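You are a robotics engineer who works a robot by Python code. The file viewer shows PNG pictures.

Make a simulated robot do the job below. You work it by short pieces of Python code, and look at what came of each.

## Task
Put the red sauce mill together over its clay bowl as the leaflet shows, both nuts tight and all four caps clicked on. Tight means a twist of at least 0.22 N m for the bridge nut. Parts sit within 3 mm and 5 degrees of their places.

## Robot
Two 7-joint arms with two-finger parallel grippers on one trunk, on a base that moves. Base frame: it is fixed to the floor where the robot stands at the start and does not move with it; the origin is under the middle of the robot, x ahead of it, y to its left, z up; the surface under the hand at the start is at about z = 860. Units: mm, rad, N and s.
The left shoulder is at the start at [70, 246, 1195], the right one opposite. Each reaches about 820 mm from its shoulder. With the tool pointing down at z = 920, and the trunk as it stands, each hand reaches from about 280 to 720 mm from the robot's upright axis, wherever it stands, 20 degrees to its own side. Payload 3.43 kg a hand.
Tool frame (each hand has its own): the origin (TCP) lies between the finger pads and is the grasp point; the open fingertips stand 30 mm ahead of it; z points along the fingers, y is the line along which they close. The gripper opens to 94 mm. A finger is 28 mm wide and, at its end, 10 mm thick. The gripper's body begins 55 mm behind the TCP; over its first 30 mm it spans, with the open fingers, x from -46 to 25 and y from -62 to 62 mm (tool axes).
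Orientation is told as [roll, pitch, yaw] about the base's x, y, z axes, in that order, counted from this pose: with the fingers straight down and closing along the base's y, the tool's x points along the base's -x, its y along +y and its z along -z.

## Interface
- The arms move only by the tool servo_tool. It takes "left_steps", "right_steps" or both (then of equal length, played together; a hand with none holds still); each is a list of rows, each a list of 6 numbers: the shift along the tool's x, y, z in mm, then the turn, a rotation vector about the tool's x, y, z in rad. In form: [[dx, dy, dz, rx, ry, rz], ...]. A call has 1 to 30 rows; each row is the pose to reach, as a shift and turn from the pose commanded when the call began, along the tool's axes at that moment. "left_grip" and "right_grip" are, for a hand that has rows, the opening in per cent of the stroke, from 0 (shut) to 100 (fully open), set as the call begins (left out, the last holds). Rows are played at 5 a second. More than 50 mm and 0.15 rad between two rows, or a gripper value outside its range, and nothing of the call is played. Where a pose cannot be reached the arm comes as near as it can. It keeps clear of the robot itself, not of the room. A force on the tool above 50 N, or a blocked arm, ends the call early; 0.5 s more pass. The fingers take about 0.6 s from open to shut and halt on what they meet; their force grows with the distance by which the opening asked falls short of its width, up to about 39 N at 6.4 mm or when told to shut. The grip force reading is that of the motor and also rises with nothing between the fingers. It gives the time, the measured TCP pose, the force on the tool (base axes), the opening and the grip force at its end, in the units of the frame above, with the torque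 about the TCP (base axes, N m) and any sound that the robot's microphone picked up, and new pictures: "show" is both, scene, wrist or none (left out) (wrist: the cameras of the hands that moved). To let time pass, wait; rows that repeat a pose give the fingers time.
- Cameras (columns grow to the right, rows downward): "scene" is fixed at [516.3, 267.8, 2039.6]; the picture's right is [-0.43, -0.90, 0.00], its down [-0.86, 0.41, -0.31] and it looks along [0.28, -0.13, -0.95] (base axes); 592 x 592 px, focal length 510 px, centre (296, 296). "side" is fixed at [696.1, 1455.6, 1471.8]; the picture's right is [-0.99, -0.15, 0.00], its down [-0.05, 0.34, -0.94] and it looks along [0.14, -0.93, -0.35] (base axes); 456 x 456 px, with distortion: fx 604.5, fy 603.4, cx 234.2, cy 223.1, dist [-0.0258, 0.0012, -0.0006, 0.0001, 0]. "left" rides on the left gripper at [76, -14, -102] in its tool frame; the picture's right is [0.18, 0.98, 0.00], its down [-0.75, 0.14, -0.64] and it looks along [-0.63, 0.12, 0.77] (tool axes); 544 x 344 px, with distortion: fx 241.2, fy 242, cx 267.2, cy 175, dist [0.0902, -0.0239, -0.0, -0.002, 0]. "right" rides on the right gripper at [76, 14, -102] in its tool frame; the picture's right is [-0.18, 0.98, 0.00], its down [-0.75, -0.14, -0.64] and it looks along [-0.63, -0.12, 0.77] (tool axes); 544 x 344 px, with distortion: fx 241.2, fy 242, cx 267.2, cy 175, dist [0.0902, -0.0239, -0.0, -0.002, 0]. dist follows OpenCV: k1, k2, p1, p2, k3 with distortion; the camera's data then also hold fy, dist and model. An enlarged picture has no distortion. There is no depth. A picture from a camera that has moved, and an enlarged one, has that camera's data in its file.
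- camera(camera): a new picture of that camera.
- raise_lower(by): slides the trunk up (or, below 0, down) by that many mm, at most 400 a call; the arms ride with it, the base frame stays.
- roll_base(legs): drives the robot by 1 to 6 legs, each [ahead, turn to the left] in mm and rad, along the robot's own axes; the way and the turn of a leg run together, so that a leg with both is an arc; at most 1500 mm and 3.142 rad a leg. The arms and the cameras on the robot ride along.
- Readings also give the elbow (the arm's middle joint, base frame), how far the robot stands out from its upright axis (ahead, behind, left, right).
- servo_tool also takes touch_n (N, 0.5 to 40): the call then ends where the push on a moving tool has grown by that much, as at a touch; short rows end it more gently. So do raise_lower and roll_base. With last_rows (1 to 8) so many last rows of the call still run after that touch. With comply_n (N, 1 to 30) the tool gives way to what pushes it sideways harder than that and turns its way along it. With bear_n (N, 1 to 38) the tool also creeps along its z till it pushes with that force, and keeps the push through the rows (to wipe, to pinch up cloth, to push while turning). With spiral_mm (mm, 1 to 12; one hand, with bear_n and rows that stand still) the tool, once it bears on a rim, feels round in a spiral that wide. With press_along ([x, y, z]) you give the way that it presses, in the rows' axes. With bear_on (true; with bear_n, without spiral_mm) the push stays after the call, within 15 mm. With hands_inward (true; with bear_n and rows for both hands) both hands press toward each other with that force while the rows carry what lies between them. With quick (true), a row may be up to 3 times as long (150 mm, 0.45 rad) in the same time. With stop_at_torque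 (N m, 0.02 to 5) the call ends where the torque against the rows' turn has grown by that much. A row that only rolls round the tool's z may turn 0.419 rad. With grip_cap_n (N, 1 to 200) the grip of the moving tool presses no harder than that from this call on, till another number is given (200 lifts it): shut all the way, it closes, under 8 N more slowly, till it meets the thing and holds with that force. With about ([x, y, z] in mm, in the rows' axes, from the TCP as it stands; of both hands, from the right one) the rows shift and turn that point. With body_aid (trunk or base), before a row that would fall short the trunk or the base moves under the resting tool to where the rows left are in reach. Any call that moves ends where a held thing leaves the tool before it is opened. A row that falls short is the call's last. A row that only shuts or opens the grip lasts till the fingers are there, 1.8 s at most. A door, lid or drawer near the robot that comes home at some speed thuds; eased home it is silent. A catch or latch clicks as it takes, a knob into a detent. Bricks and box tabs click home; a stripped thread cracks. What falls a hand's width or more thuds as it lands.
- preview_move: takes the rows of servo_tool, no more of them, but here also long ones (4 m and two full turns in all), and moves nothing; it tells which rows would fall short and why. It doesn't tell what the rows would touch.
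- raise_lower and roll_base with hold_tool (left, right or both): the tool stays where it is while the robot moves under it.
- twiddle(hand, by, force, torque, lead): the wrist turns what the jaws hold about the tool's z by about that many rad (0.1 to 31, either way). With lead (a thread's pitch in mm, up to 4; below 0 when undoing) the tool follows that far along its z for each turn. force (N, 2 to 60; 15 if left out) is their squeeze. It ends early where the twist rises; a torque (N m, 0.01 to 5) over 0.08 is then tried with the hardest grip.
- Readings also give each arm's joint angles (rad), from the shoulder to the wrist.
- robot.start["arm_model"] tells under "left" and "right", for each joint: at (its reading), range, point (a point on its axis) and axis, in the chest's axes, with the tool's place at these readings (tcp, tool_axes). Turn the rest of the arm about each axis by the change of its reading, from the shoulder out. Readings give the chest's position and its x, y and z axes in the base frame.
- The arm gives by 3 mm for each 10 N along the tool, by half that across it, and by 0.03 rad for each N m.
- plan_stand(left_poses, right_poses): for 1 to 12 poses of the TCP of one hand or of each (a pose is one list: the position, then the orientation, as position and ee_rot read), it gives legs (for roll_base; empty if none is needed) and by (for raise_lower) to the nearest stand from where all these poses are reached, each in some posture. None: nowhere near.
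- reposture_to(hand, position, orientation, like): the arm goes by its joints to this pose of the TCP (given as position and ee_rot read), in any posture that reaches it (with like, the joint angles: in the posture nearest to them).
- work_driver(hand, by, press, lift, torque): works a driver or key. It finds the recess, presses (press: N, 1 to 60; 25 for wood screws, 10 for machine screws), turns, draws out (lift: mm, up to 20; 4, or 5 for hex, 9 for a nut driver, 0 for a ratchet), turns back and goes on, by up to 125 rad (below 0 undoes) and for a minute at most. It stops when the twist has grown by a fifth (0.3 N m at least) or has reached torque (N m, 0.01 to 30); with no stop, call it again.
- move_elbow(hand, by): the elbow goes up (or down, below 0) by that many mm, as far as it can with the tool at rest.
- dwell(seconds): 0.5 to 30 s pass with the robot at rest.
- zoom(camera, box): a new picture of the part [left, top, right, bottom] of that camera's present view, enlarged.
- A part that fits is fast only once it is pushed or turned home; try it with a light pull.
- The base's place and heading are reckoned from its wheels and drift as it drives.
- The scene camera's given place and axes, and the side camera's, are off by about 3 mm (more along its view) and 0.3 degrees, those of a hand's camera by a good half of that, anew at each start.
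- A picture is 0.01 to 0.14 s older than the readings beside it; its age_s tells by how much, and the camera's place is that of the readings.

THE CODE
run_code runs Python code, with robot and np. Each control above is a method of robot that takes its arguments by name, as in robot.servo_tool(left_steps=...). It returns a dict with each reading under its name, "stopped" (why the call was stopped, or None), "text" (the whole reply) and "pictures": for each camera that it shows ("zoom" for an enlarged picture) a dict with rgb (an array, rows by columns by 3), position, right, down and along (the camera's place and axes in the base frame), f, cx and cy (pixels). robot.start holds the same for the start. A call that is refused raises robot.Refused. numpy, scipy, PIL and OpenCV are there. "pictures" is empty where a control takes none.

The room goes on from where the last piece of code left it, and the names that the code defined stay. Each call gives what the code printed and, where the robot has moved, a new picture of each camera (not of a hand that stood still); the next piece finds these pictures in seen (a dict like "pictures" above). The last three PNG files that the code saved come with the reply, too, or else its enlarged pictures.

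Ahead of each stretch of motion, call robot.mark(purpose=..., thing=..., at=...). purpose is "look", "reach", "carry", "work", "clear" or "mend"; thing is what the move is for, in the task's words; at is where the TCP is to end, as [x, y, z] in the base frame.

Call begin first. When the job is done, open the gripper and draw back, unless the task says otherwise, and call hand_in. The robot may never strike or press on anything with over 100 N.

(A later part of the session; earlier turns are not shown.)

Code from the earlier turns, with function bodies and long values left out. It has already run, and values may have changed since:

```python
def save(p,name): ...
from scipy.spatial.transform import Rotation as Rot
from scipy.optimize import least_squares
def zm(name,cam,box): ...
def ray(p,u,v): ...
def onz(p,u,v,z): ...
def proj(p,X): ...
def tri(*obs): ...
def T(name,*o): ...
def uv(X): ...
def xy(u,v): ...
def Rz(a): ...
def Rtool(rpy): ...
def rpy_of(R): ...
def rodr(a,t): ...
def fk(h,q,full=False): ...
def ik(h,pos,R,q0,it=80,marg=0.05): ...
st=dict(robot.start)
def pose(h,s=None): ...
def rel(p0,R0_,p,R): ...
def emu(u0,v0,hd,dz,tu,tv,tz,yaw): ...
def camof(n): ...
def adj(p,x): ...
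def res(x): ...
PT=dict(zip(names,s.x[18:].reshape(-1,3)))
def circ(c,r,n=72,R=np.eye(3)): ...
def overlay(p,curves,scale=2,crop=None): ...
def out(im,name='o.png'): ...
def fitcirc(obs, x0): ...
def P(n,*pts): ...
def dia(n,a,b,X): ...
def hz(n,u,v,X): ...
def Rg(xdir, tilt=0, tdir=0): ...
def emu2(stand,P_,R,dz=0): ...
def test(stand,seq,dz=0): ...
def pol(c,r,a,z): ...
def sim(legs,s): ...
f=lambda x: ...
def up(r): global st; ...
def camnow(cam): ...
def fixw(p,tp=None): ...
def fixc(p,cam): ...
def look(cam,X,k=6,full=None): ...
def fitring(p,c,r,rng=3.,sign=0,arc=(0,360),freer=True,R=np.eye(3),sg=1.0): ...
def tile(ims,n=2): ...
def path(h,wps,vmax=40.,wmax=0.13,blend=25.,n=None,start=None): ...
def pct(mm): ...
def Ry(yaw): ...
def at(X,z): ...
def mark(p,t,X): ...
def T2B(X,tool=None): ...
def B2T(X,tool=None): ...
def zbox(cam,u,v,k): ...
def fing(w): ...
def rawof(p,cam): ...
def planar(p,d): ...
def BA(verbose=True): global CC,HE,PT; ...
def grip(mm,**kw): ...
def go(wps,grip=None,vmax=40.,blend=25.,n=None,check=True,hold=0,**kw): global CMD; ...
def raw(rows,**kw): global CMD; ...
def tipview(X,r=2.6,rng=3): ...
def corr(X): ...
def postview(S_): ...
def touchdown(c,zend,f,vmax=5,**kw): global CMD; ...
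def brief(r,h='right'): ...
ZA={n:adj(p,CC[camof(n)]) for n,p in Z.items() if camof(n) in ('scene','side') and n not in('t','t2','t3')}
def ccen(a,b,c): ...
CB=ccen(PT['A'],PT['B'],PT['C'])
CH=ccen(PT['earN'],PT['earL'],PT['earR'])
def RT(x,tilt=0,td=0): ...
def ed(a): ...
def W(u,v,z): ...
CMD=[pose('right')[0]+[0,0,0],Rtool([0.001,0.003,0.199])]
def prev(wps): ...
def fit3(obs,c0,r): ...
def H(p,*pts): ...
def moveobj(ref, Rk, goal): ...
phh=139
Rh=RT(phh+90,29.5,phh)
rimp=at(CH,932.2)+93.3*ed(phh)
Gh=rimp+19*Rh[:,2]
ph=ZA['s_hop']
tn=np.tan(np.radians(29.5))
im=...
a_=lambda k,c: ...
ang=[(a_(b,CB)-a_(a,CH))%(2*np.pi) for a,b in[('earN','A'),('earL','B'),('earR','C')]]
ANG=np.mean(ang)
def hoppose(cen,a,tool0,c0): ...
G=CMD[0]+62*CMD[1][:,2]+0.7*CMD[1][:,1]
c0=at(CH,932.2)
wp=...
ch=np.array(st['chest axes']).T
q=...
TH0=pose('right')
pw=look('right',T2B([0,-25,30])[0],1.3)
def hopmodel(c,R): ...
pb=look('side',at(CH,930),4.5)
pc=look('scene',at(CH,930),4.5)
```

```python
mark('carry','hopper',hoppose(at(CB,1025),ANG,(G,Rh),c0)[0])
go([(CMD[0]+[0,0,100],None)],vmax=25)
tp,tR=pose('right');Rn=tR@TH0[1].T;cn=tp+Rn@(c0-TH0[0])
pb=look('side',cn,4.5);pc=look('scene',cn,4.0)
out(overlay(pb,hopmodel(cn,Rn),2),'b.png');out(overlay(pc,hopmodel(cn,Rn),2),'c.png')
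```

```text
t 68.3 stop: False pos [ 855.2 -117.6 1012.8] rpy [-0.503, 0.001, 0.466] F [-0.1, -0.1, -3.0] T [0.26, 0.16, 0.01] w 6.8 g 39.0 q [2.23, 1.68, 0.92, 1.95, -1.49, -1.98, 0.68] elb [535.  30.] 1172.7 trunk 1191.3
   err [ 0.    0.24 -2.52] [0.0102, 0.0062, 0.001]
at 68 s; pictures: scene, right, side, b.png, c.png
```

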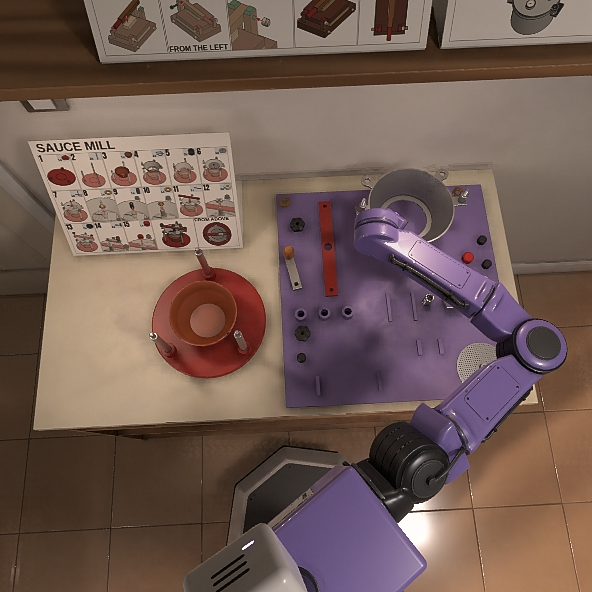

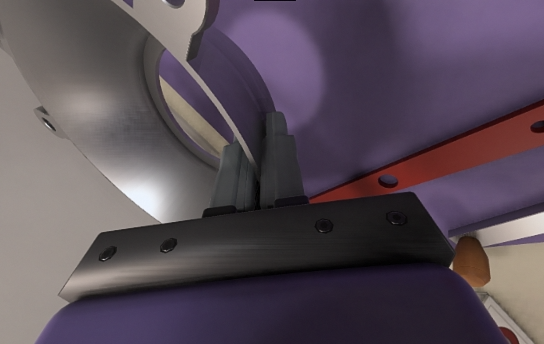

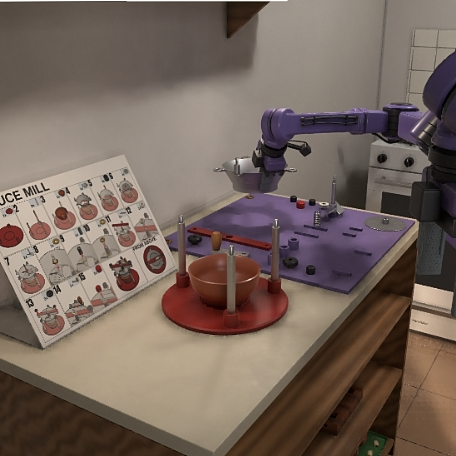

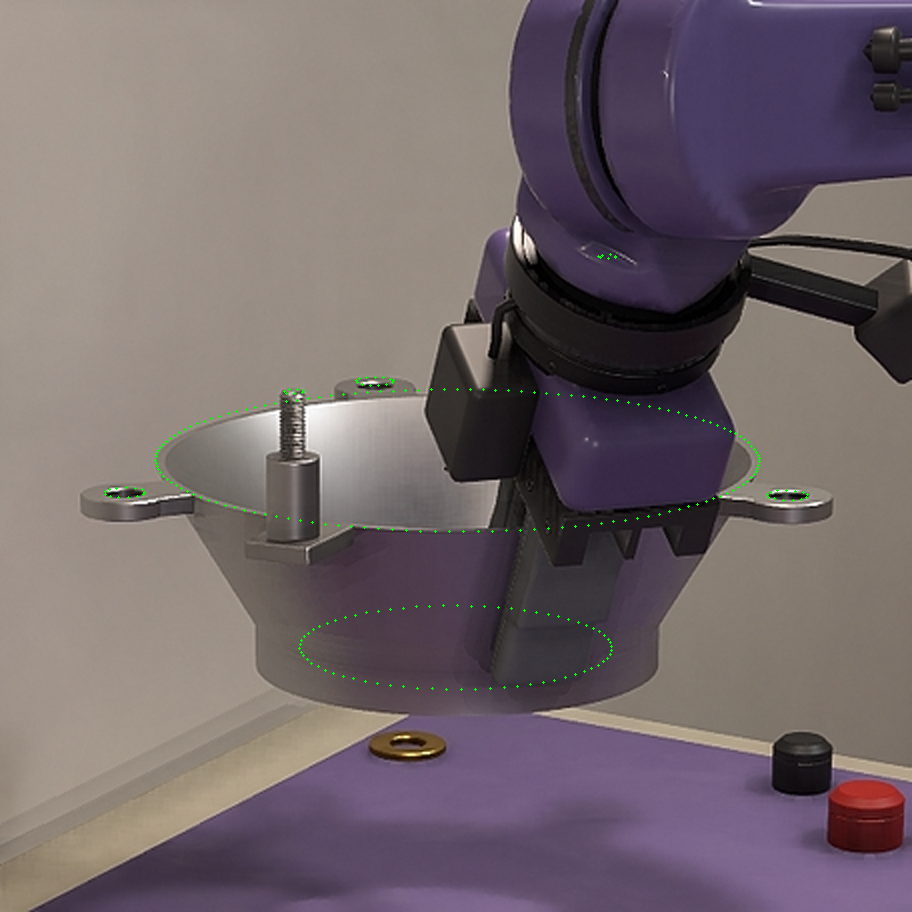

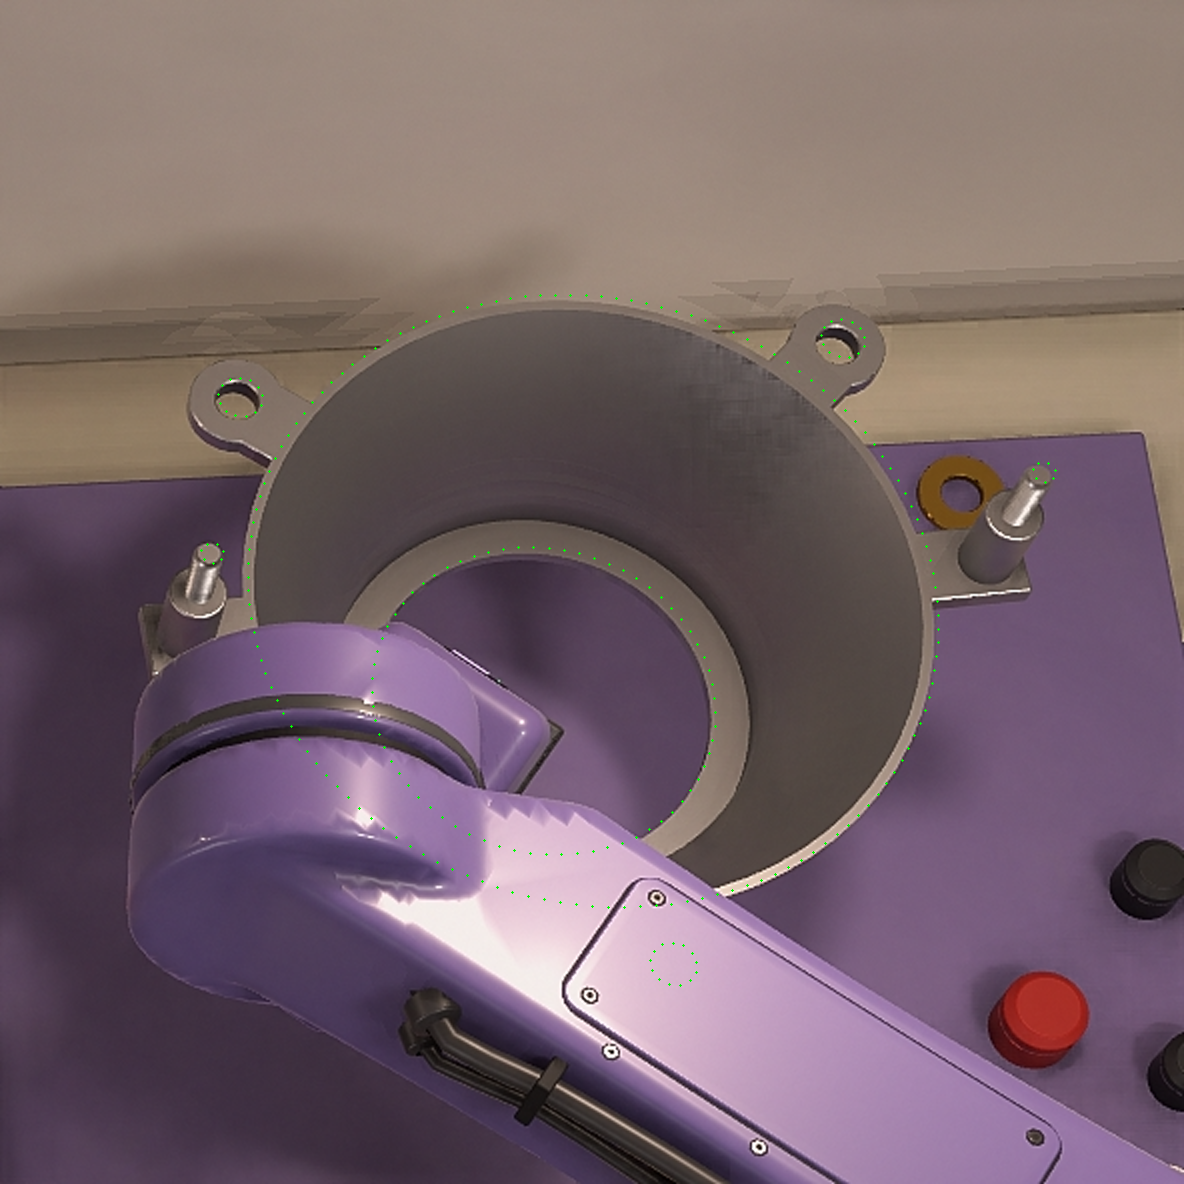

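```python
HM={k:PT[k]-c0 for k in('earN','earL','earR','studL','studR')}
def fitpose(obs,c,R,M):
    def f(x):
        Rr_=Rot.from_rotvec(x[3:]).as_matrix()@R
        return np.concatenate([proj(p,x[:3]+Rr_@M[k])-[(u-.5)/2,(v-.5)/2] for p,k,u,v in obs])
    s=least_squares(f,np.r_[c,0,0,0],x_scale=[1,1,1,.01,.01,.01]);print('res',s.fun)
    return s.x[:3],Rot.from_rotvec(s.x[3:]).as_matrix()@R
c,Rk=fitpose([(pb,'earL',124,492),(pb,'earR',374,384),(pb,'earN',788,495),(pb,'studL',292,392),(pc,'earL',237.5,400),(pc,'earR',837,344),(pc,'studL',208,553),(pc,'studR',1038,475)],cn,Rn,HM)
print(c,np.degrees(Rot.from_matrix(Rk).as_rotvec()))
pl_,Rl_=moveobj(c,Rk,c)
wp=[hoppose(c_,a*ANG,(pl_,Rl_),c) for c_,a in[(W(903,190,1085),.06),(W(905,270,1122),.22),(W(900,340,1124),.36),(W(885,410,1124),.5),(W(850,490,1124),.66),(W(790,565,1124),.83),(at(CB,1122),1),(at(CB,1054),1)]]
go(wp,vmax=32,blend=22)
tool1=(tp,tR);tp,tR=pose('right');Rn=tR@tool1[1].T@Rk;cn=tp+tR@tool1[1].T@(c-tool1[0]);print(cn)
pb=look('side',cn,3.4);pc=look('scene',cn,3.6)
out(overlay(pb,hopmodel(cn,Rn)[2:],2),'b.png');out(overlay(pc,hopmodel(cn,Rn)[2:],2),'c.png')
```

```text
res [-0.01  0.77  0.4   0.27 -0.49 -0.07  0.31 -0.59 -0.86 -0.36  0.32 -0.54 -0.07  0.31  0.54  0.3 ]
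[ 892.22 -192.36 1028.41] [ 1.7   0.81 -0.2 ]
t 74.6 stop: False pos [ 920.5  241.8 1036.6] rpy [-0.54, 0.001, -2.768] F [-0.1, -0.4, -3.7] T [-0.27, -0.09, 0.04] w 6.8 g 39.8 q [1.91, 0.85, 1.09, 1.39, -0.34, -1.49, -2.52] elb [649. 222.] 1251.3 trunk 1194.0
   err [-1.16  0.02 -1.58] [-0.0071, -0.0031, -0.001]
[ 890.76  319.07 1055.28]
at 75 s; pictures: scene, right, side, b.png, c.png
```

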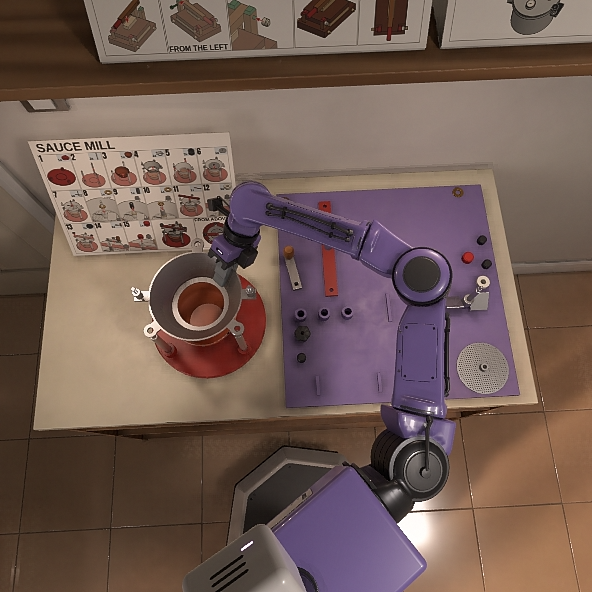

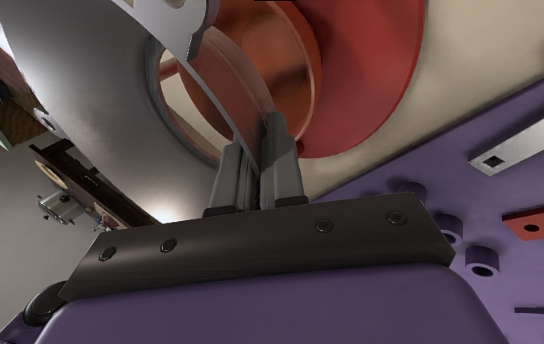

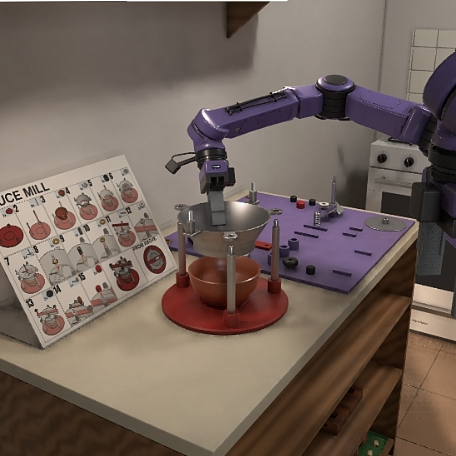

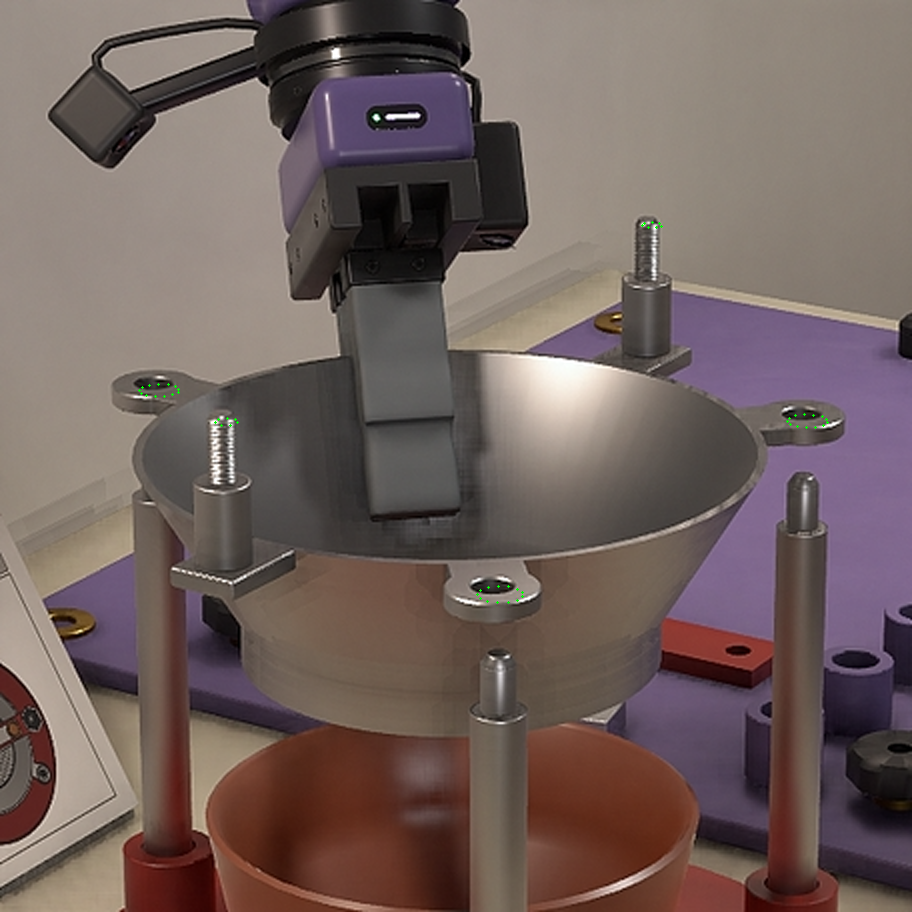

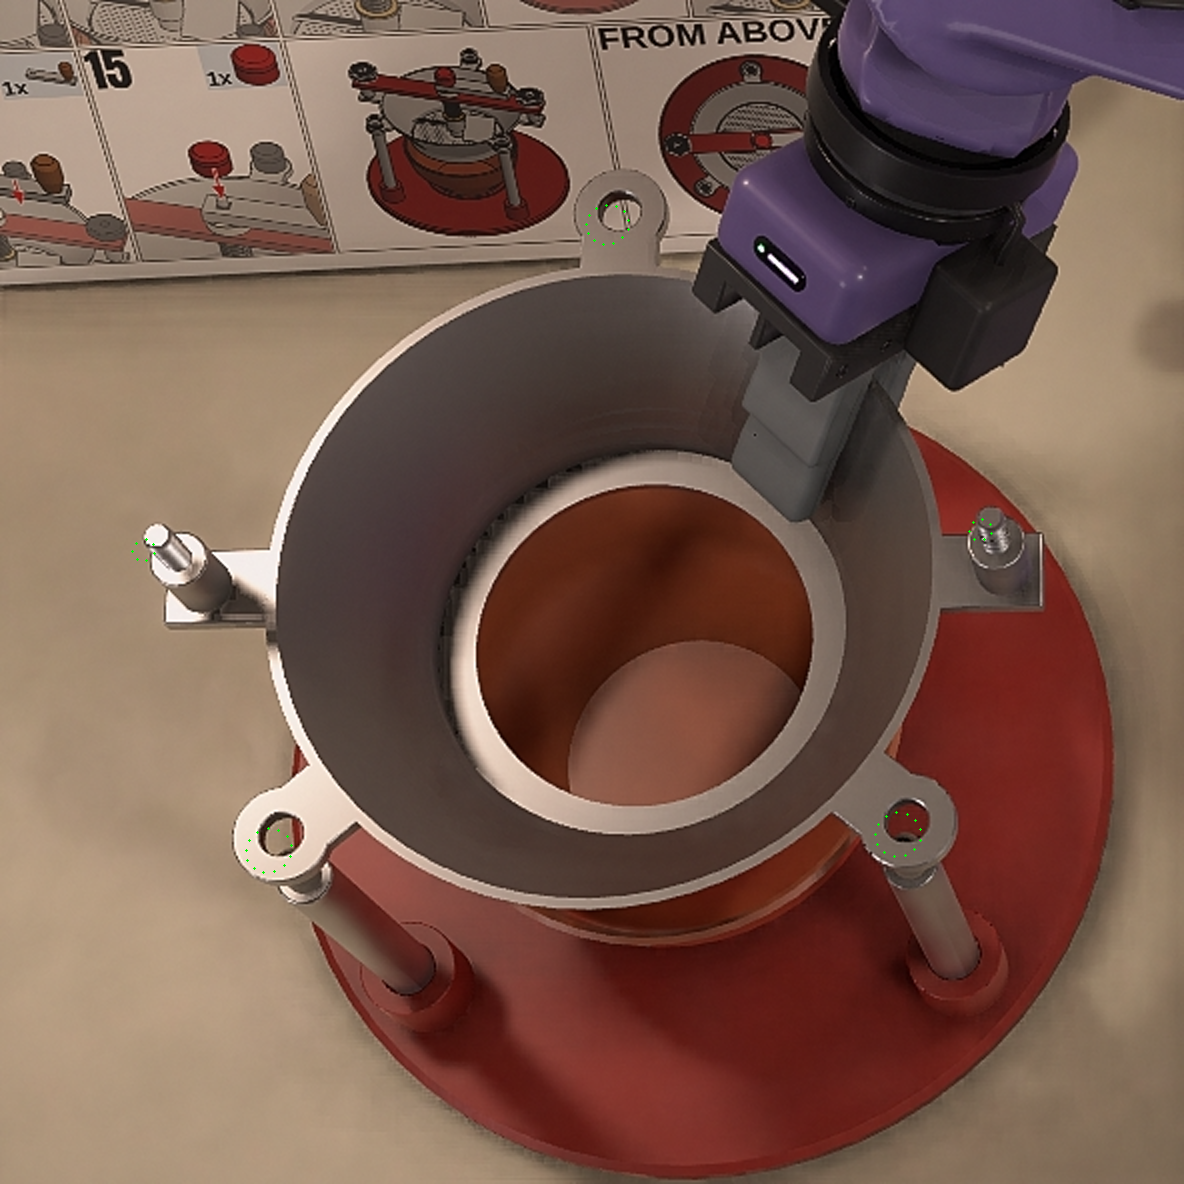

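```python
c,Rk=fitpose([(pb,'earN',155,383),(pb,'earL',802,414.5),(pb,'earR',493,586),(pb,'studR',223,417),(pb,'studL',647.5,220),(pc,'earN',620,209.5),(pc,'earL',907,820),(pc,'earR',280,833),(pc,'studR',157.5,537),(pc,'studL',990,520)],cn,Rn,HM)
Rk2=Rk@Rz(-ANG);print(c,np.degrees(Rot.from_matrix(Rk2).as_rotvec()))
for a,b_ in[('earN','A'),('earL','B'),('earR','C')]: print(b_,c+Rk@HM[a]-at(PT[b_],1037))
pn,Rn_=moveobj(c,Rk2,at(CB,1046))
go([(pn,Rn_)],vmax=6)
tp2,tR2=pose('right');Rn=tR2@tR.T@Rk;cn=tp2+tR2@tR.T@(c-tp);tp,tR=tp2,tR2;print(cn)
pb=look('side',cn,3.4);pc=look('scene',cn,3.6)
tg=[circ(at(PT[k],1046),6.2,14) for k in 'ABC']
out(overlay(pb,tg,2),'b.png');out(overlay(pc,tg,2),'c.png')
```

```text
res [ 0.57 -0.16 -0.06  0.42  0.09  1.15 -1.03 -0.79  0.22 -0.34 -0.22  0.62  0.67  0.61 -0.1   1.13 -0.82 -0.87  0.79 -1.35]
[ 892.97  314.65 1055.59] [ 0.01 -0.01 -0.33]
A [ 1.05 -5.   18.63]
B [ 1.13 -4.25 18.23]
C [ 2.27 -3.72 18.2 ]
t 76.4 stop: False pos [ 920.4  245.5 1028.9] rpy [-0.547, 0.001, -2.759] F [0.4, -0.4, -4.2] T [-0.29, -0.13, -0.04] w 6.8 g 38.7 q [1.89, 0.84, 1.1, 1.39, -0.34, -1.48, -2.54] elb [648. 228.] 1245.7 trunk 1194.0
   err [-0.41 -0.6   0.31] [-0.0004, -0.0007, 0.0023]
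[ 892.26  317.97 1048.44]
at 76 s; pictures: scene, right, side, b.png, c.png
```

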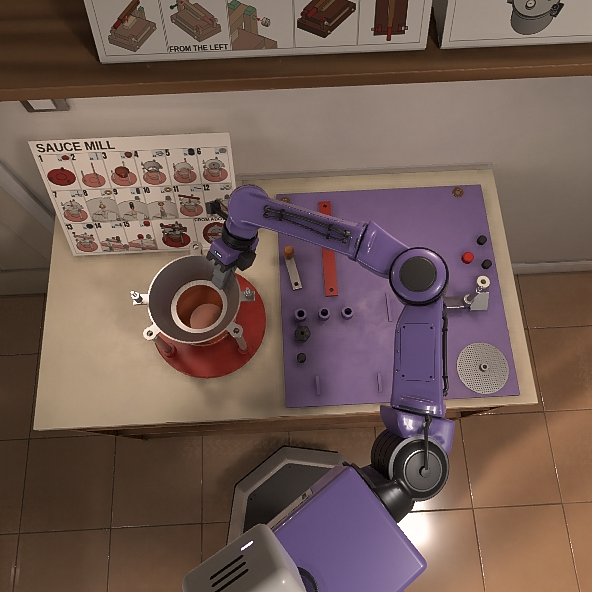

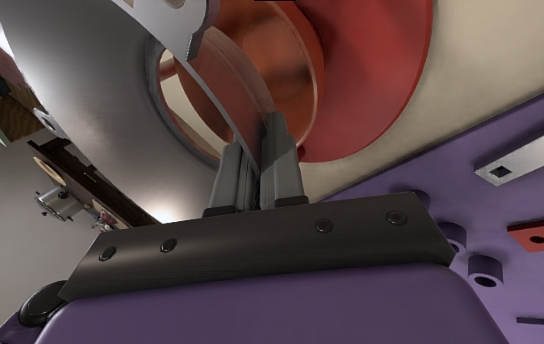

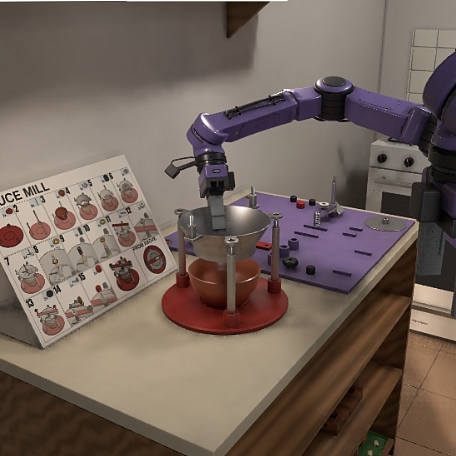

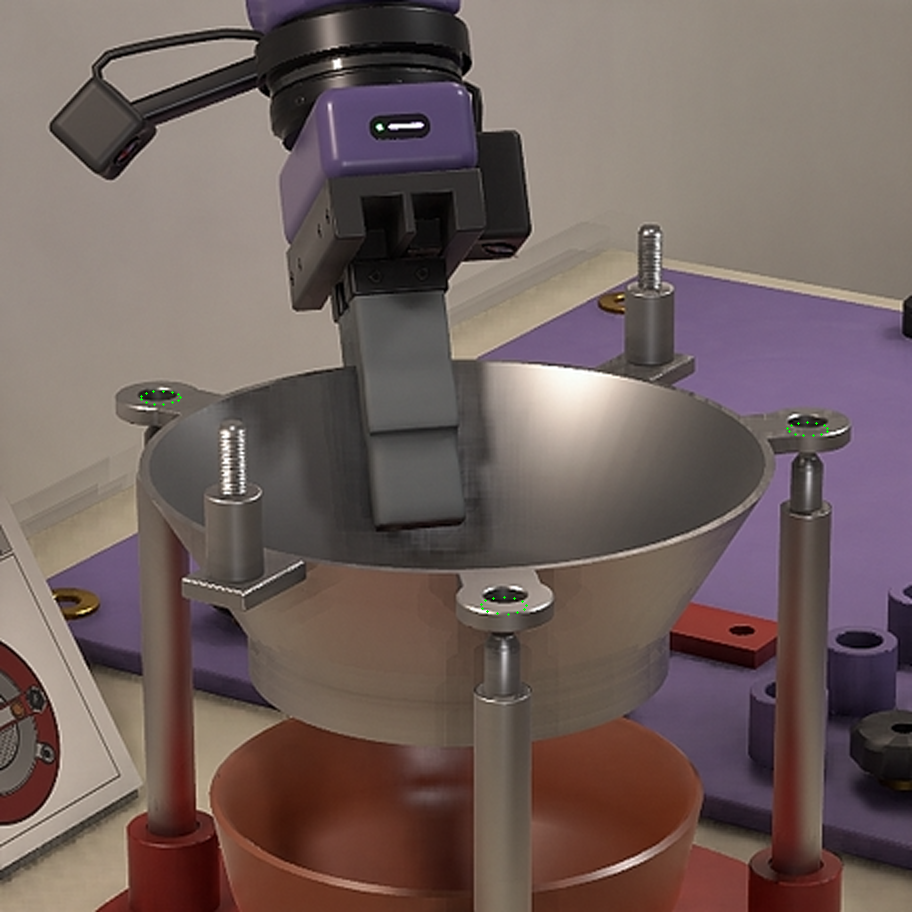

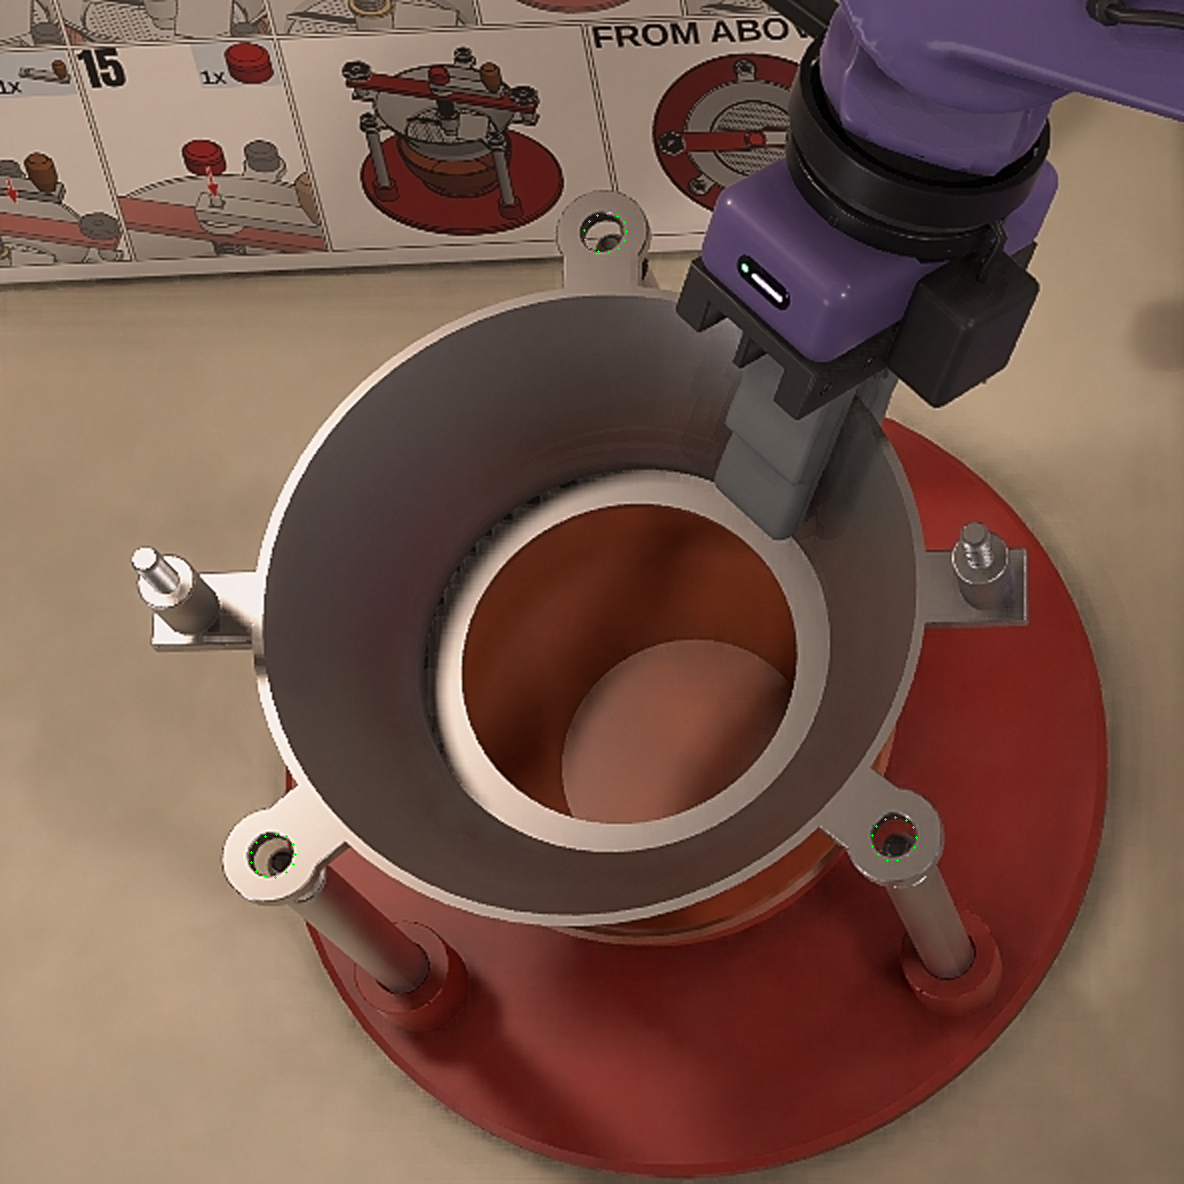

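```python
r=touchdown(CMD[0]+[-0.3,0.3,0],CMD[0][2]-30,6,vmax=3.5)
pb=look('side',at(CB,1026),3.4);pc=look('scene',at(CB,1026),3.6)
tg=[circ(at(PT[k],1026),6.2,14) for k in 'ABC']
out(overlay(pb,tg,2),'b.png');out(overlay(pc,tg,2),'c.png')
```

```text
t 78.9 stop: True pos [ 921.1  246.9 1006.4] rpy [-0.546, 0.004, -2.757] F [0.2, -0.1, -1.7] T [-0.23, -0.25, -0.03] w 6.8 g 38.8 q [1.85, 0.83, 1.09, 1.38, -0.36, -1.43, -2.58] elb [650. 232.] 1239.3 trunk 1193.9
   > stopped in row 10 (right hand): the force on the tool changed by as much as was asked; the commanded pose now lies on the row's line, as far along as the tool got
   (cmd rebased)
at 79 s; pictures: scene, right, side, b.png, c.png
```

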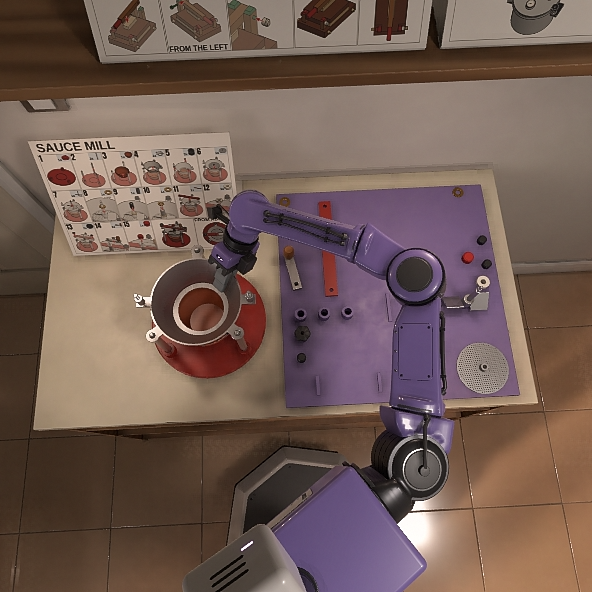

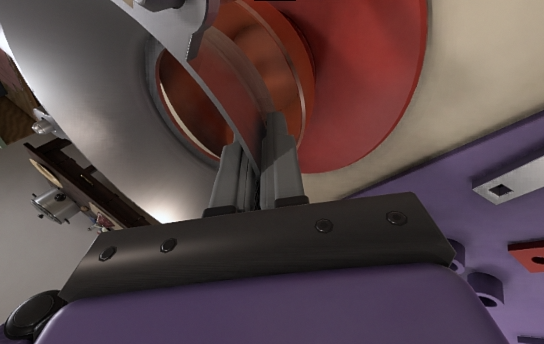

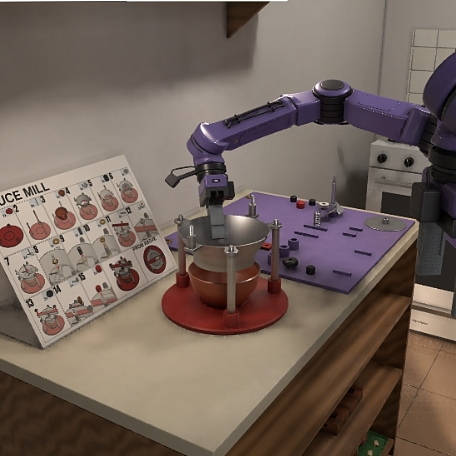

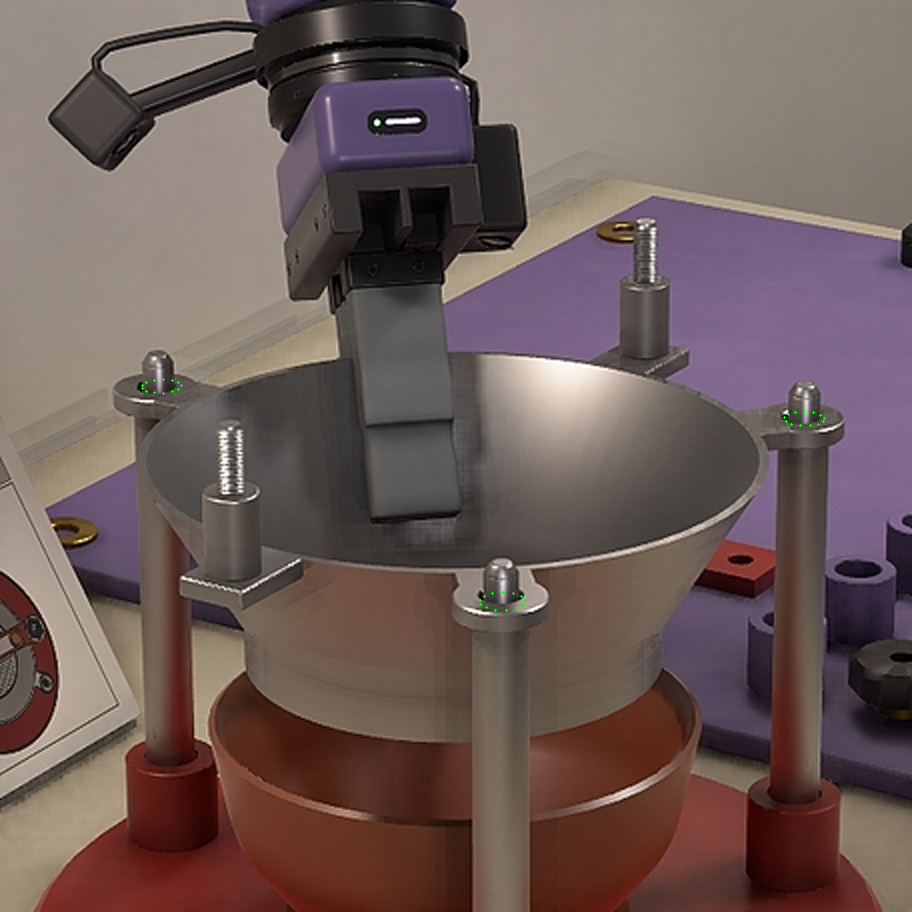

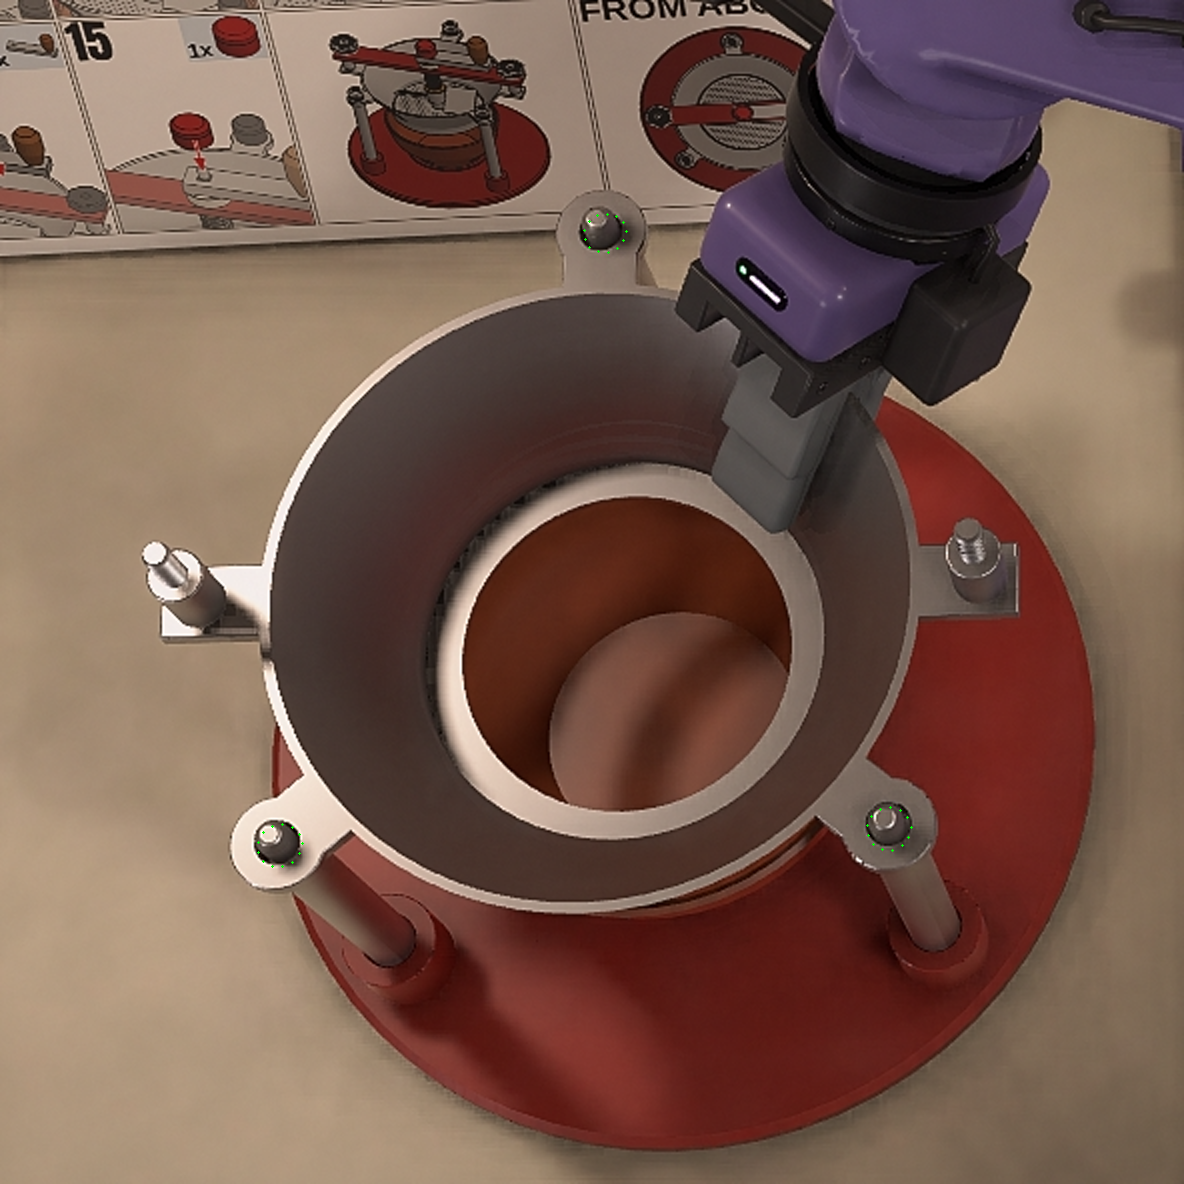

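```python
mark('clear','hopper',CMD[0]-75*CMD[1][:,2])
grip(34);CMD=[pose('right')[0],pose('right')[1]]
cp=PT['capN']
mark('reach','black cap',at(cp,902))
go([(CMD[0]-78*CMD[1][:,2],None),(W(785,450,1105),RT(404-60,15,290)),(W(690,405,1075),RT(404-130,4,260)),(at(cp,1000),RT(214)),(at(cp,932),None)],blend=20)
def capview(X,rt=7.,ro=10.5,dz=3.5):
    p=look('right',X,5);c,rr,s_=fitring(p,X,rt,4,0);print('top',c,c-X,round(rr,2),round(s_,2),'tool',B2T(c))
    out(overlay(p,[circ(c,rr,24),circ(c-[0,0,dz],ro,36),circ(at(c,866.8),ro,36)],2),'a.png');return p,c
p,c=capview(cp)
pb=look('side',at(CB,1026),3.4)
out(overlay(pb,tg,2),'b.png')
```

```text
t 79.9 stop: False pos [ 920.3  247.5 1006.8] rpy [-0.546, 0.004, -2.757] F [-0.7, -0.7, 0.1] T [-0.01, 0.01, -0.01] w 34.0 g 0.0 q [1.85, 0.83, 1.09, 1.38, -0.37, -1.42, -2.58] elb [650. 232.] 1239.3 trunk 1194.0
PREVIEW: right hand would fall short: row 27, 28, 29, 30 (row 27: joint 3, 7 at its end (1 is at the shoulder); short by 5.0 mm and 1.71 rad; another posture of the arm reaches the last pose; with body_aid the robot looks for a place from which the rows are in reach)
Traceback (most recent call last):
  File "code49", line 6, in <module>
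    go([(CMD[0]-78*CMD[1][:,2],None),(W(785,450,1105),RT(404-60,15,290)),(W(690,405,1075),RT(404-130,4,260)),(at(cp,1000),RT(214)),(at(cp,932),None)],blend=20)
    ~~^^^^^^^^^^^^^^^^^^^^^^^^^^^^^^^^^^^^^^^^^^^^^^^^^^^^^^^^^^^^^^^^^^^^^^^^^^^^^^^^^^^^^^^^^^^^^^^^^^^^^^^^^^^^^^^^^^^^^^^^^^^^^^^^^^^^^^^^^^^^^^^^^^^^^^^^^
  File "code24", line 8, in go
    if 'every row is in reach' not in t: print('PREVIEW:',t);raise RuntimeError('not in reach')
                                                             ^^^^^^^^^^^^^^^^^^^^^^^^^^^^^^^^^^
RuntimeError: not in reach
at 80 s; pictures: scene, right, side
```

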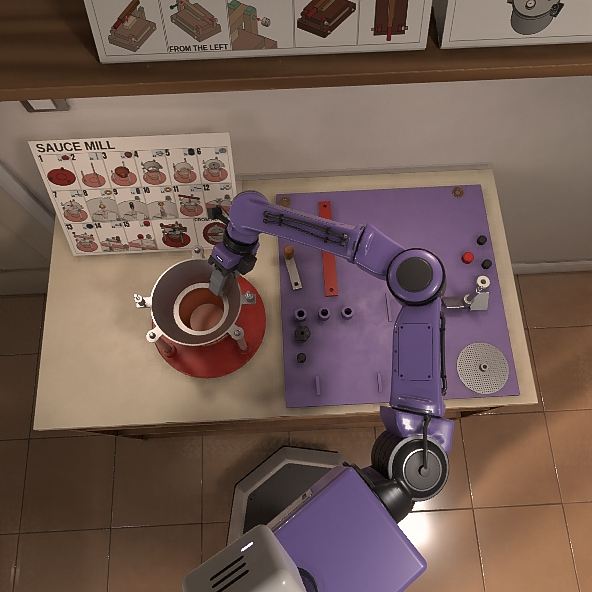

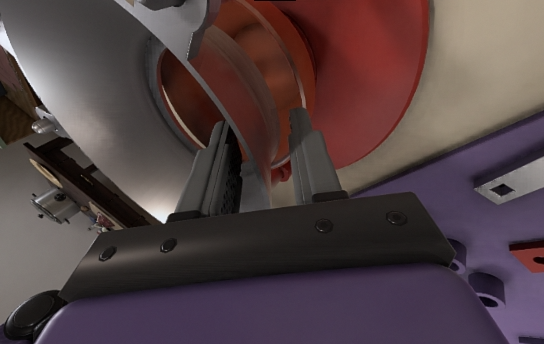

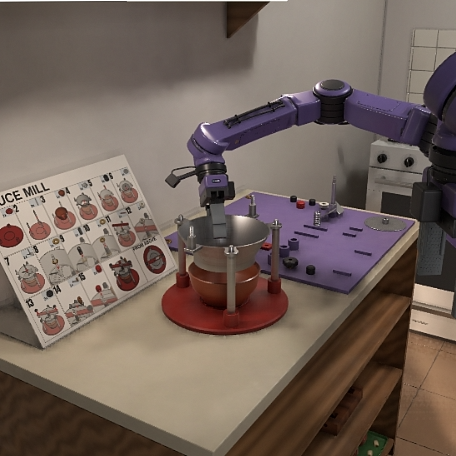

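```python
go([(CMD[0]-78*CMD[1][:,2],None),(W(785,450,1105),RT(404-55,15,290)),(W(690,405,1075),RT(404-120,4,260)),(at(cp,1000),RT(234)),(at(cp,932),None)],blend=20)
def capview(X,rt=7.,ro=10.5,dz=3.5):
    p=look('right',X,5);c,rr,s_=fitring(p,X,rt,4,0);print('top',c,c-X,round(rr,2),round(s_,2),'tool',B2T(c))
    out(overlay(p,[circ(c,rr,24),circ(c-[0,0,dz],ro,36),circ(at(c,866.8),ro,36)],2),'a.png');return p,c
p,c=capview(cp)
pb=look('side',at(CB,1026),3.4)
out(overlay(pb,tg,2),'b.png')
def sidetool(k=6):
    tp,tR=pose('right');w=st['right_width']/2;p=look('side',T2B([0,0,25])[0],k)
    return p,[T2B([[x,y,30] for x in(-14,-7,0,7,14) for y in(w+.8,w+10,-w-.8,-w-10)])]
p2,cv=sidetool();out(overlay(p2,cv,2),'c.png')
```

```text
t 86.3 stop: False pos [713.1 158.7 931.2] rpy [0.003, 0.003, 0.549] F [0.0, -0.2, 0.4] T [0.03, -0.03, 0.02] w 34.0 g 0.0 q [2.41, 1.16, 0.42, 2.39, -1.24, -1.31, 1.1] elb [601. 117.] 1272.4 trunk 1193.2
   err [-2.32 -0.05 -0.8 ] [0.001, 0.0041, -0.0033]
top [716.82 161.   884.65] [1.4  2.26 0.  ] 7.27 0.8 tool [-4.52 -0.12 46.54]
at 86 s; pictures: scene, right, side, a.png, b.png, c.png
```

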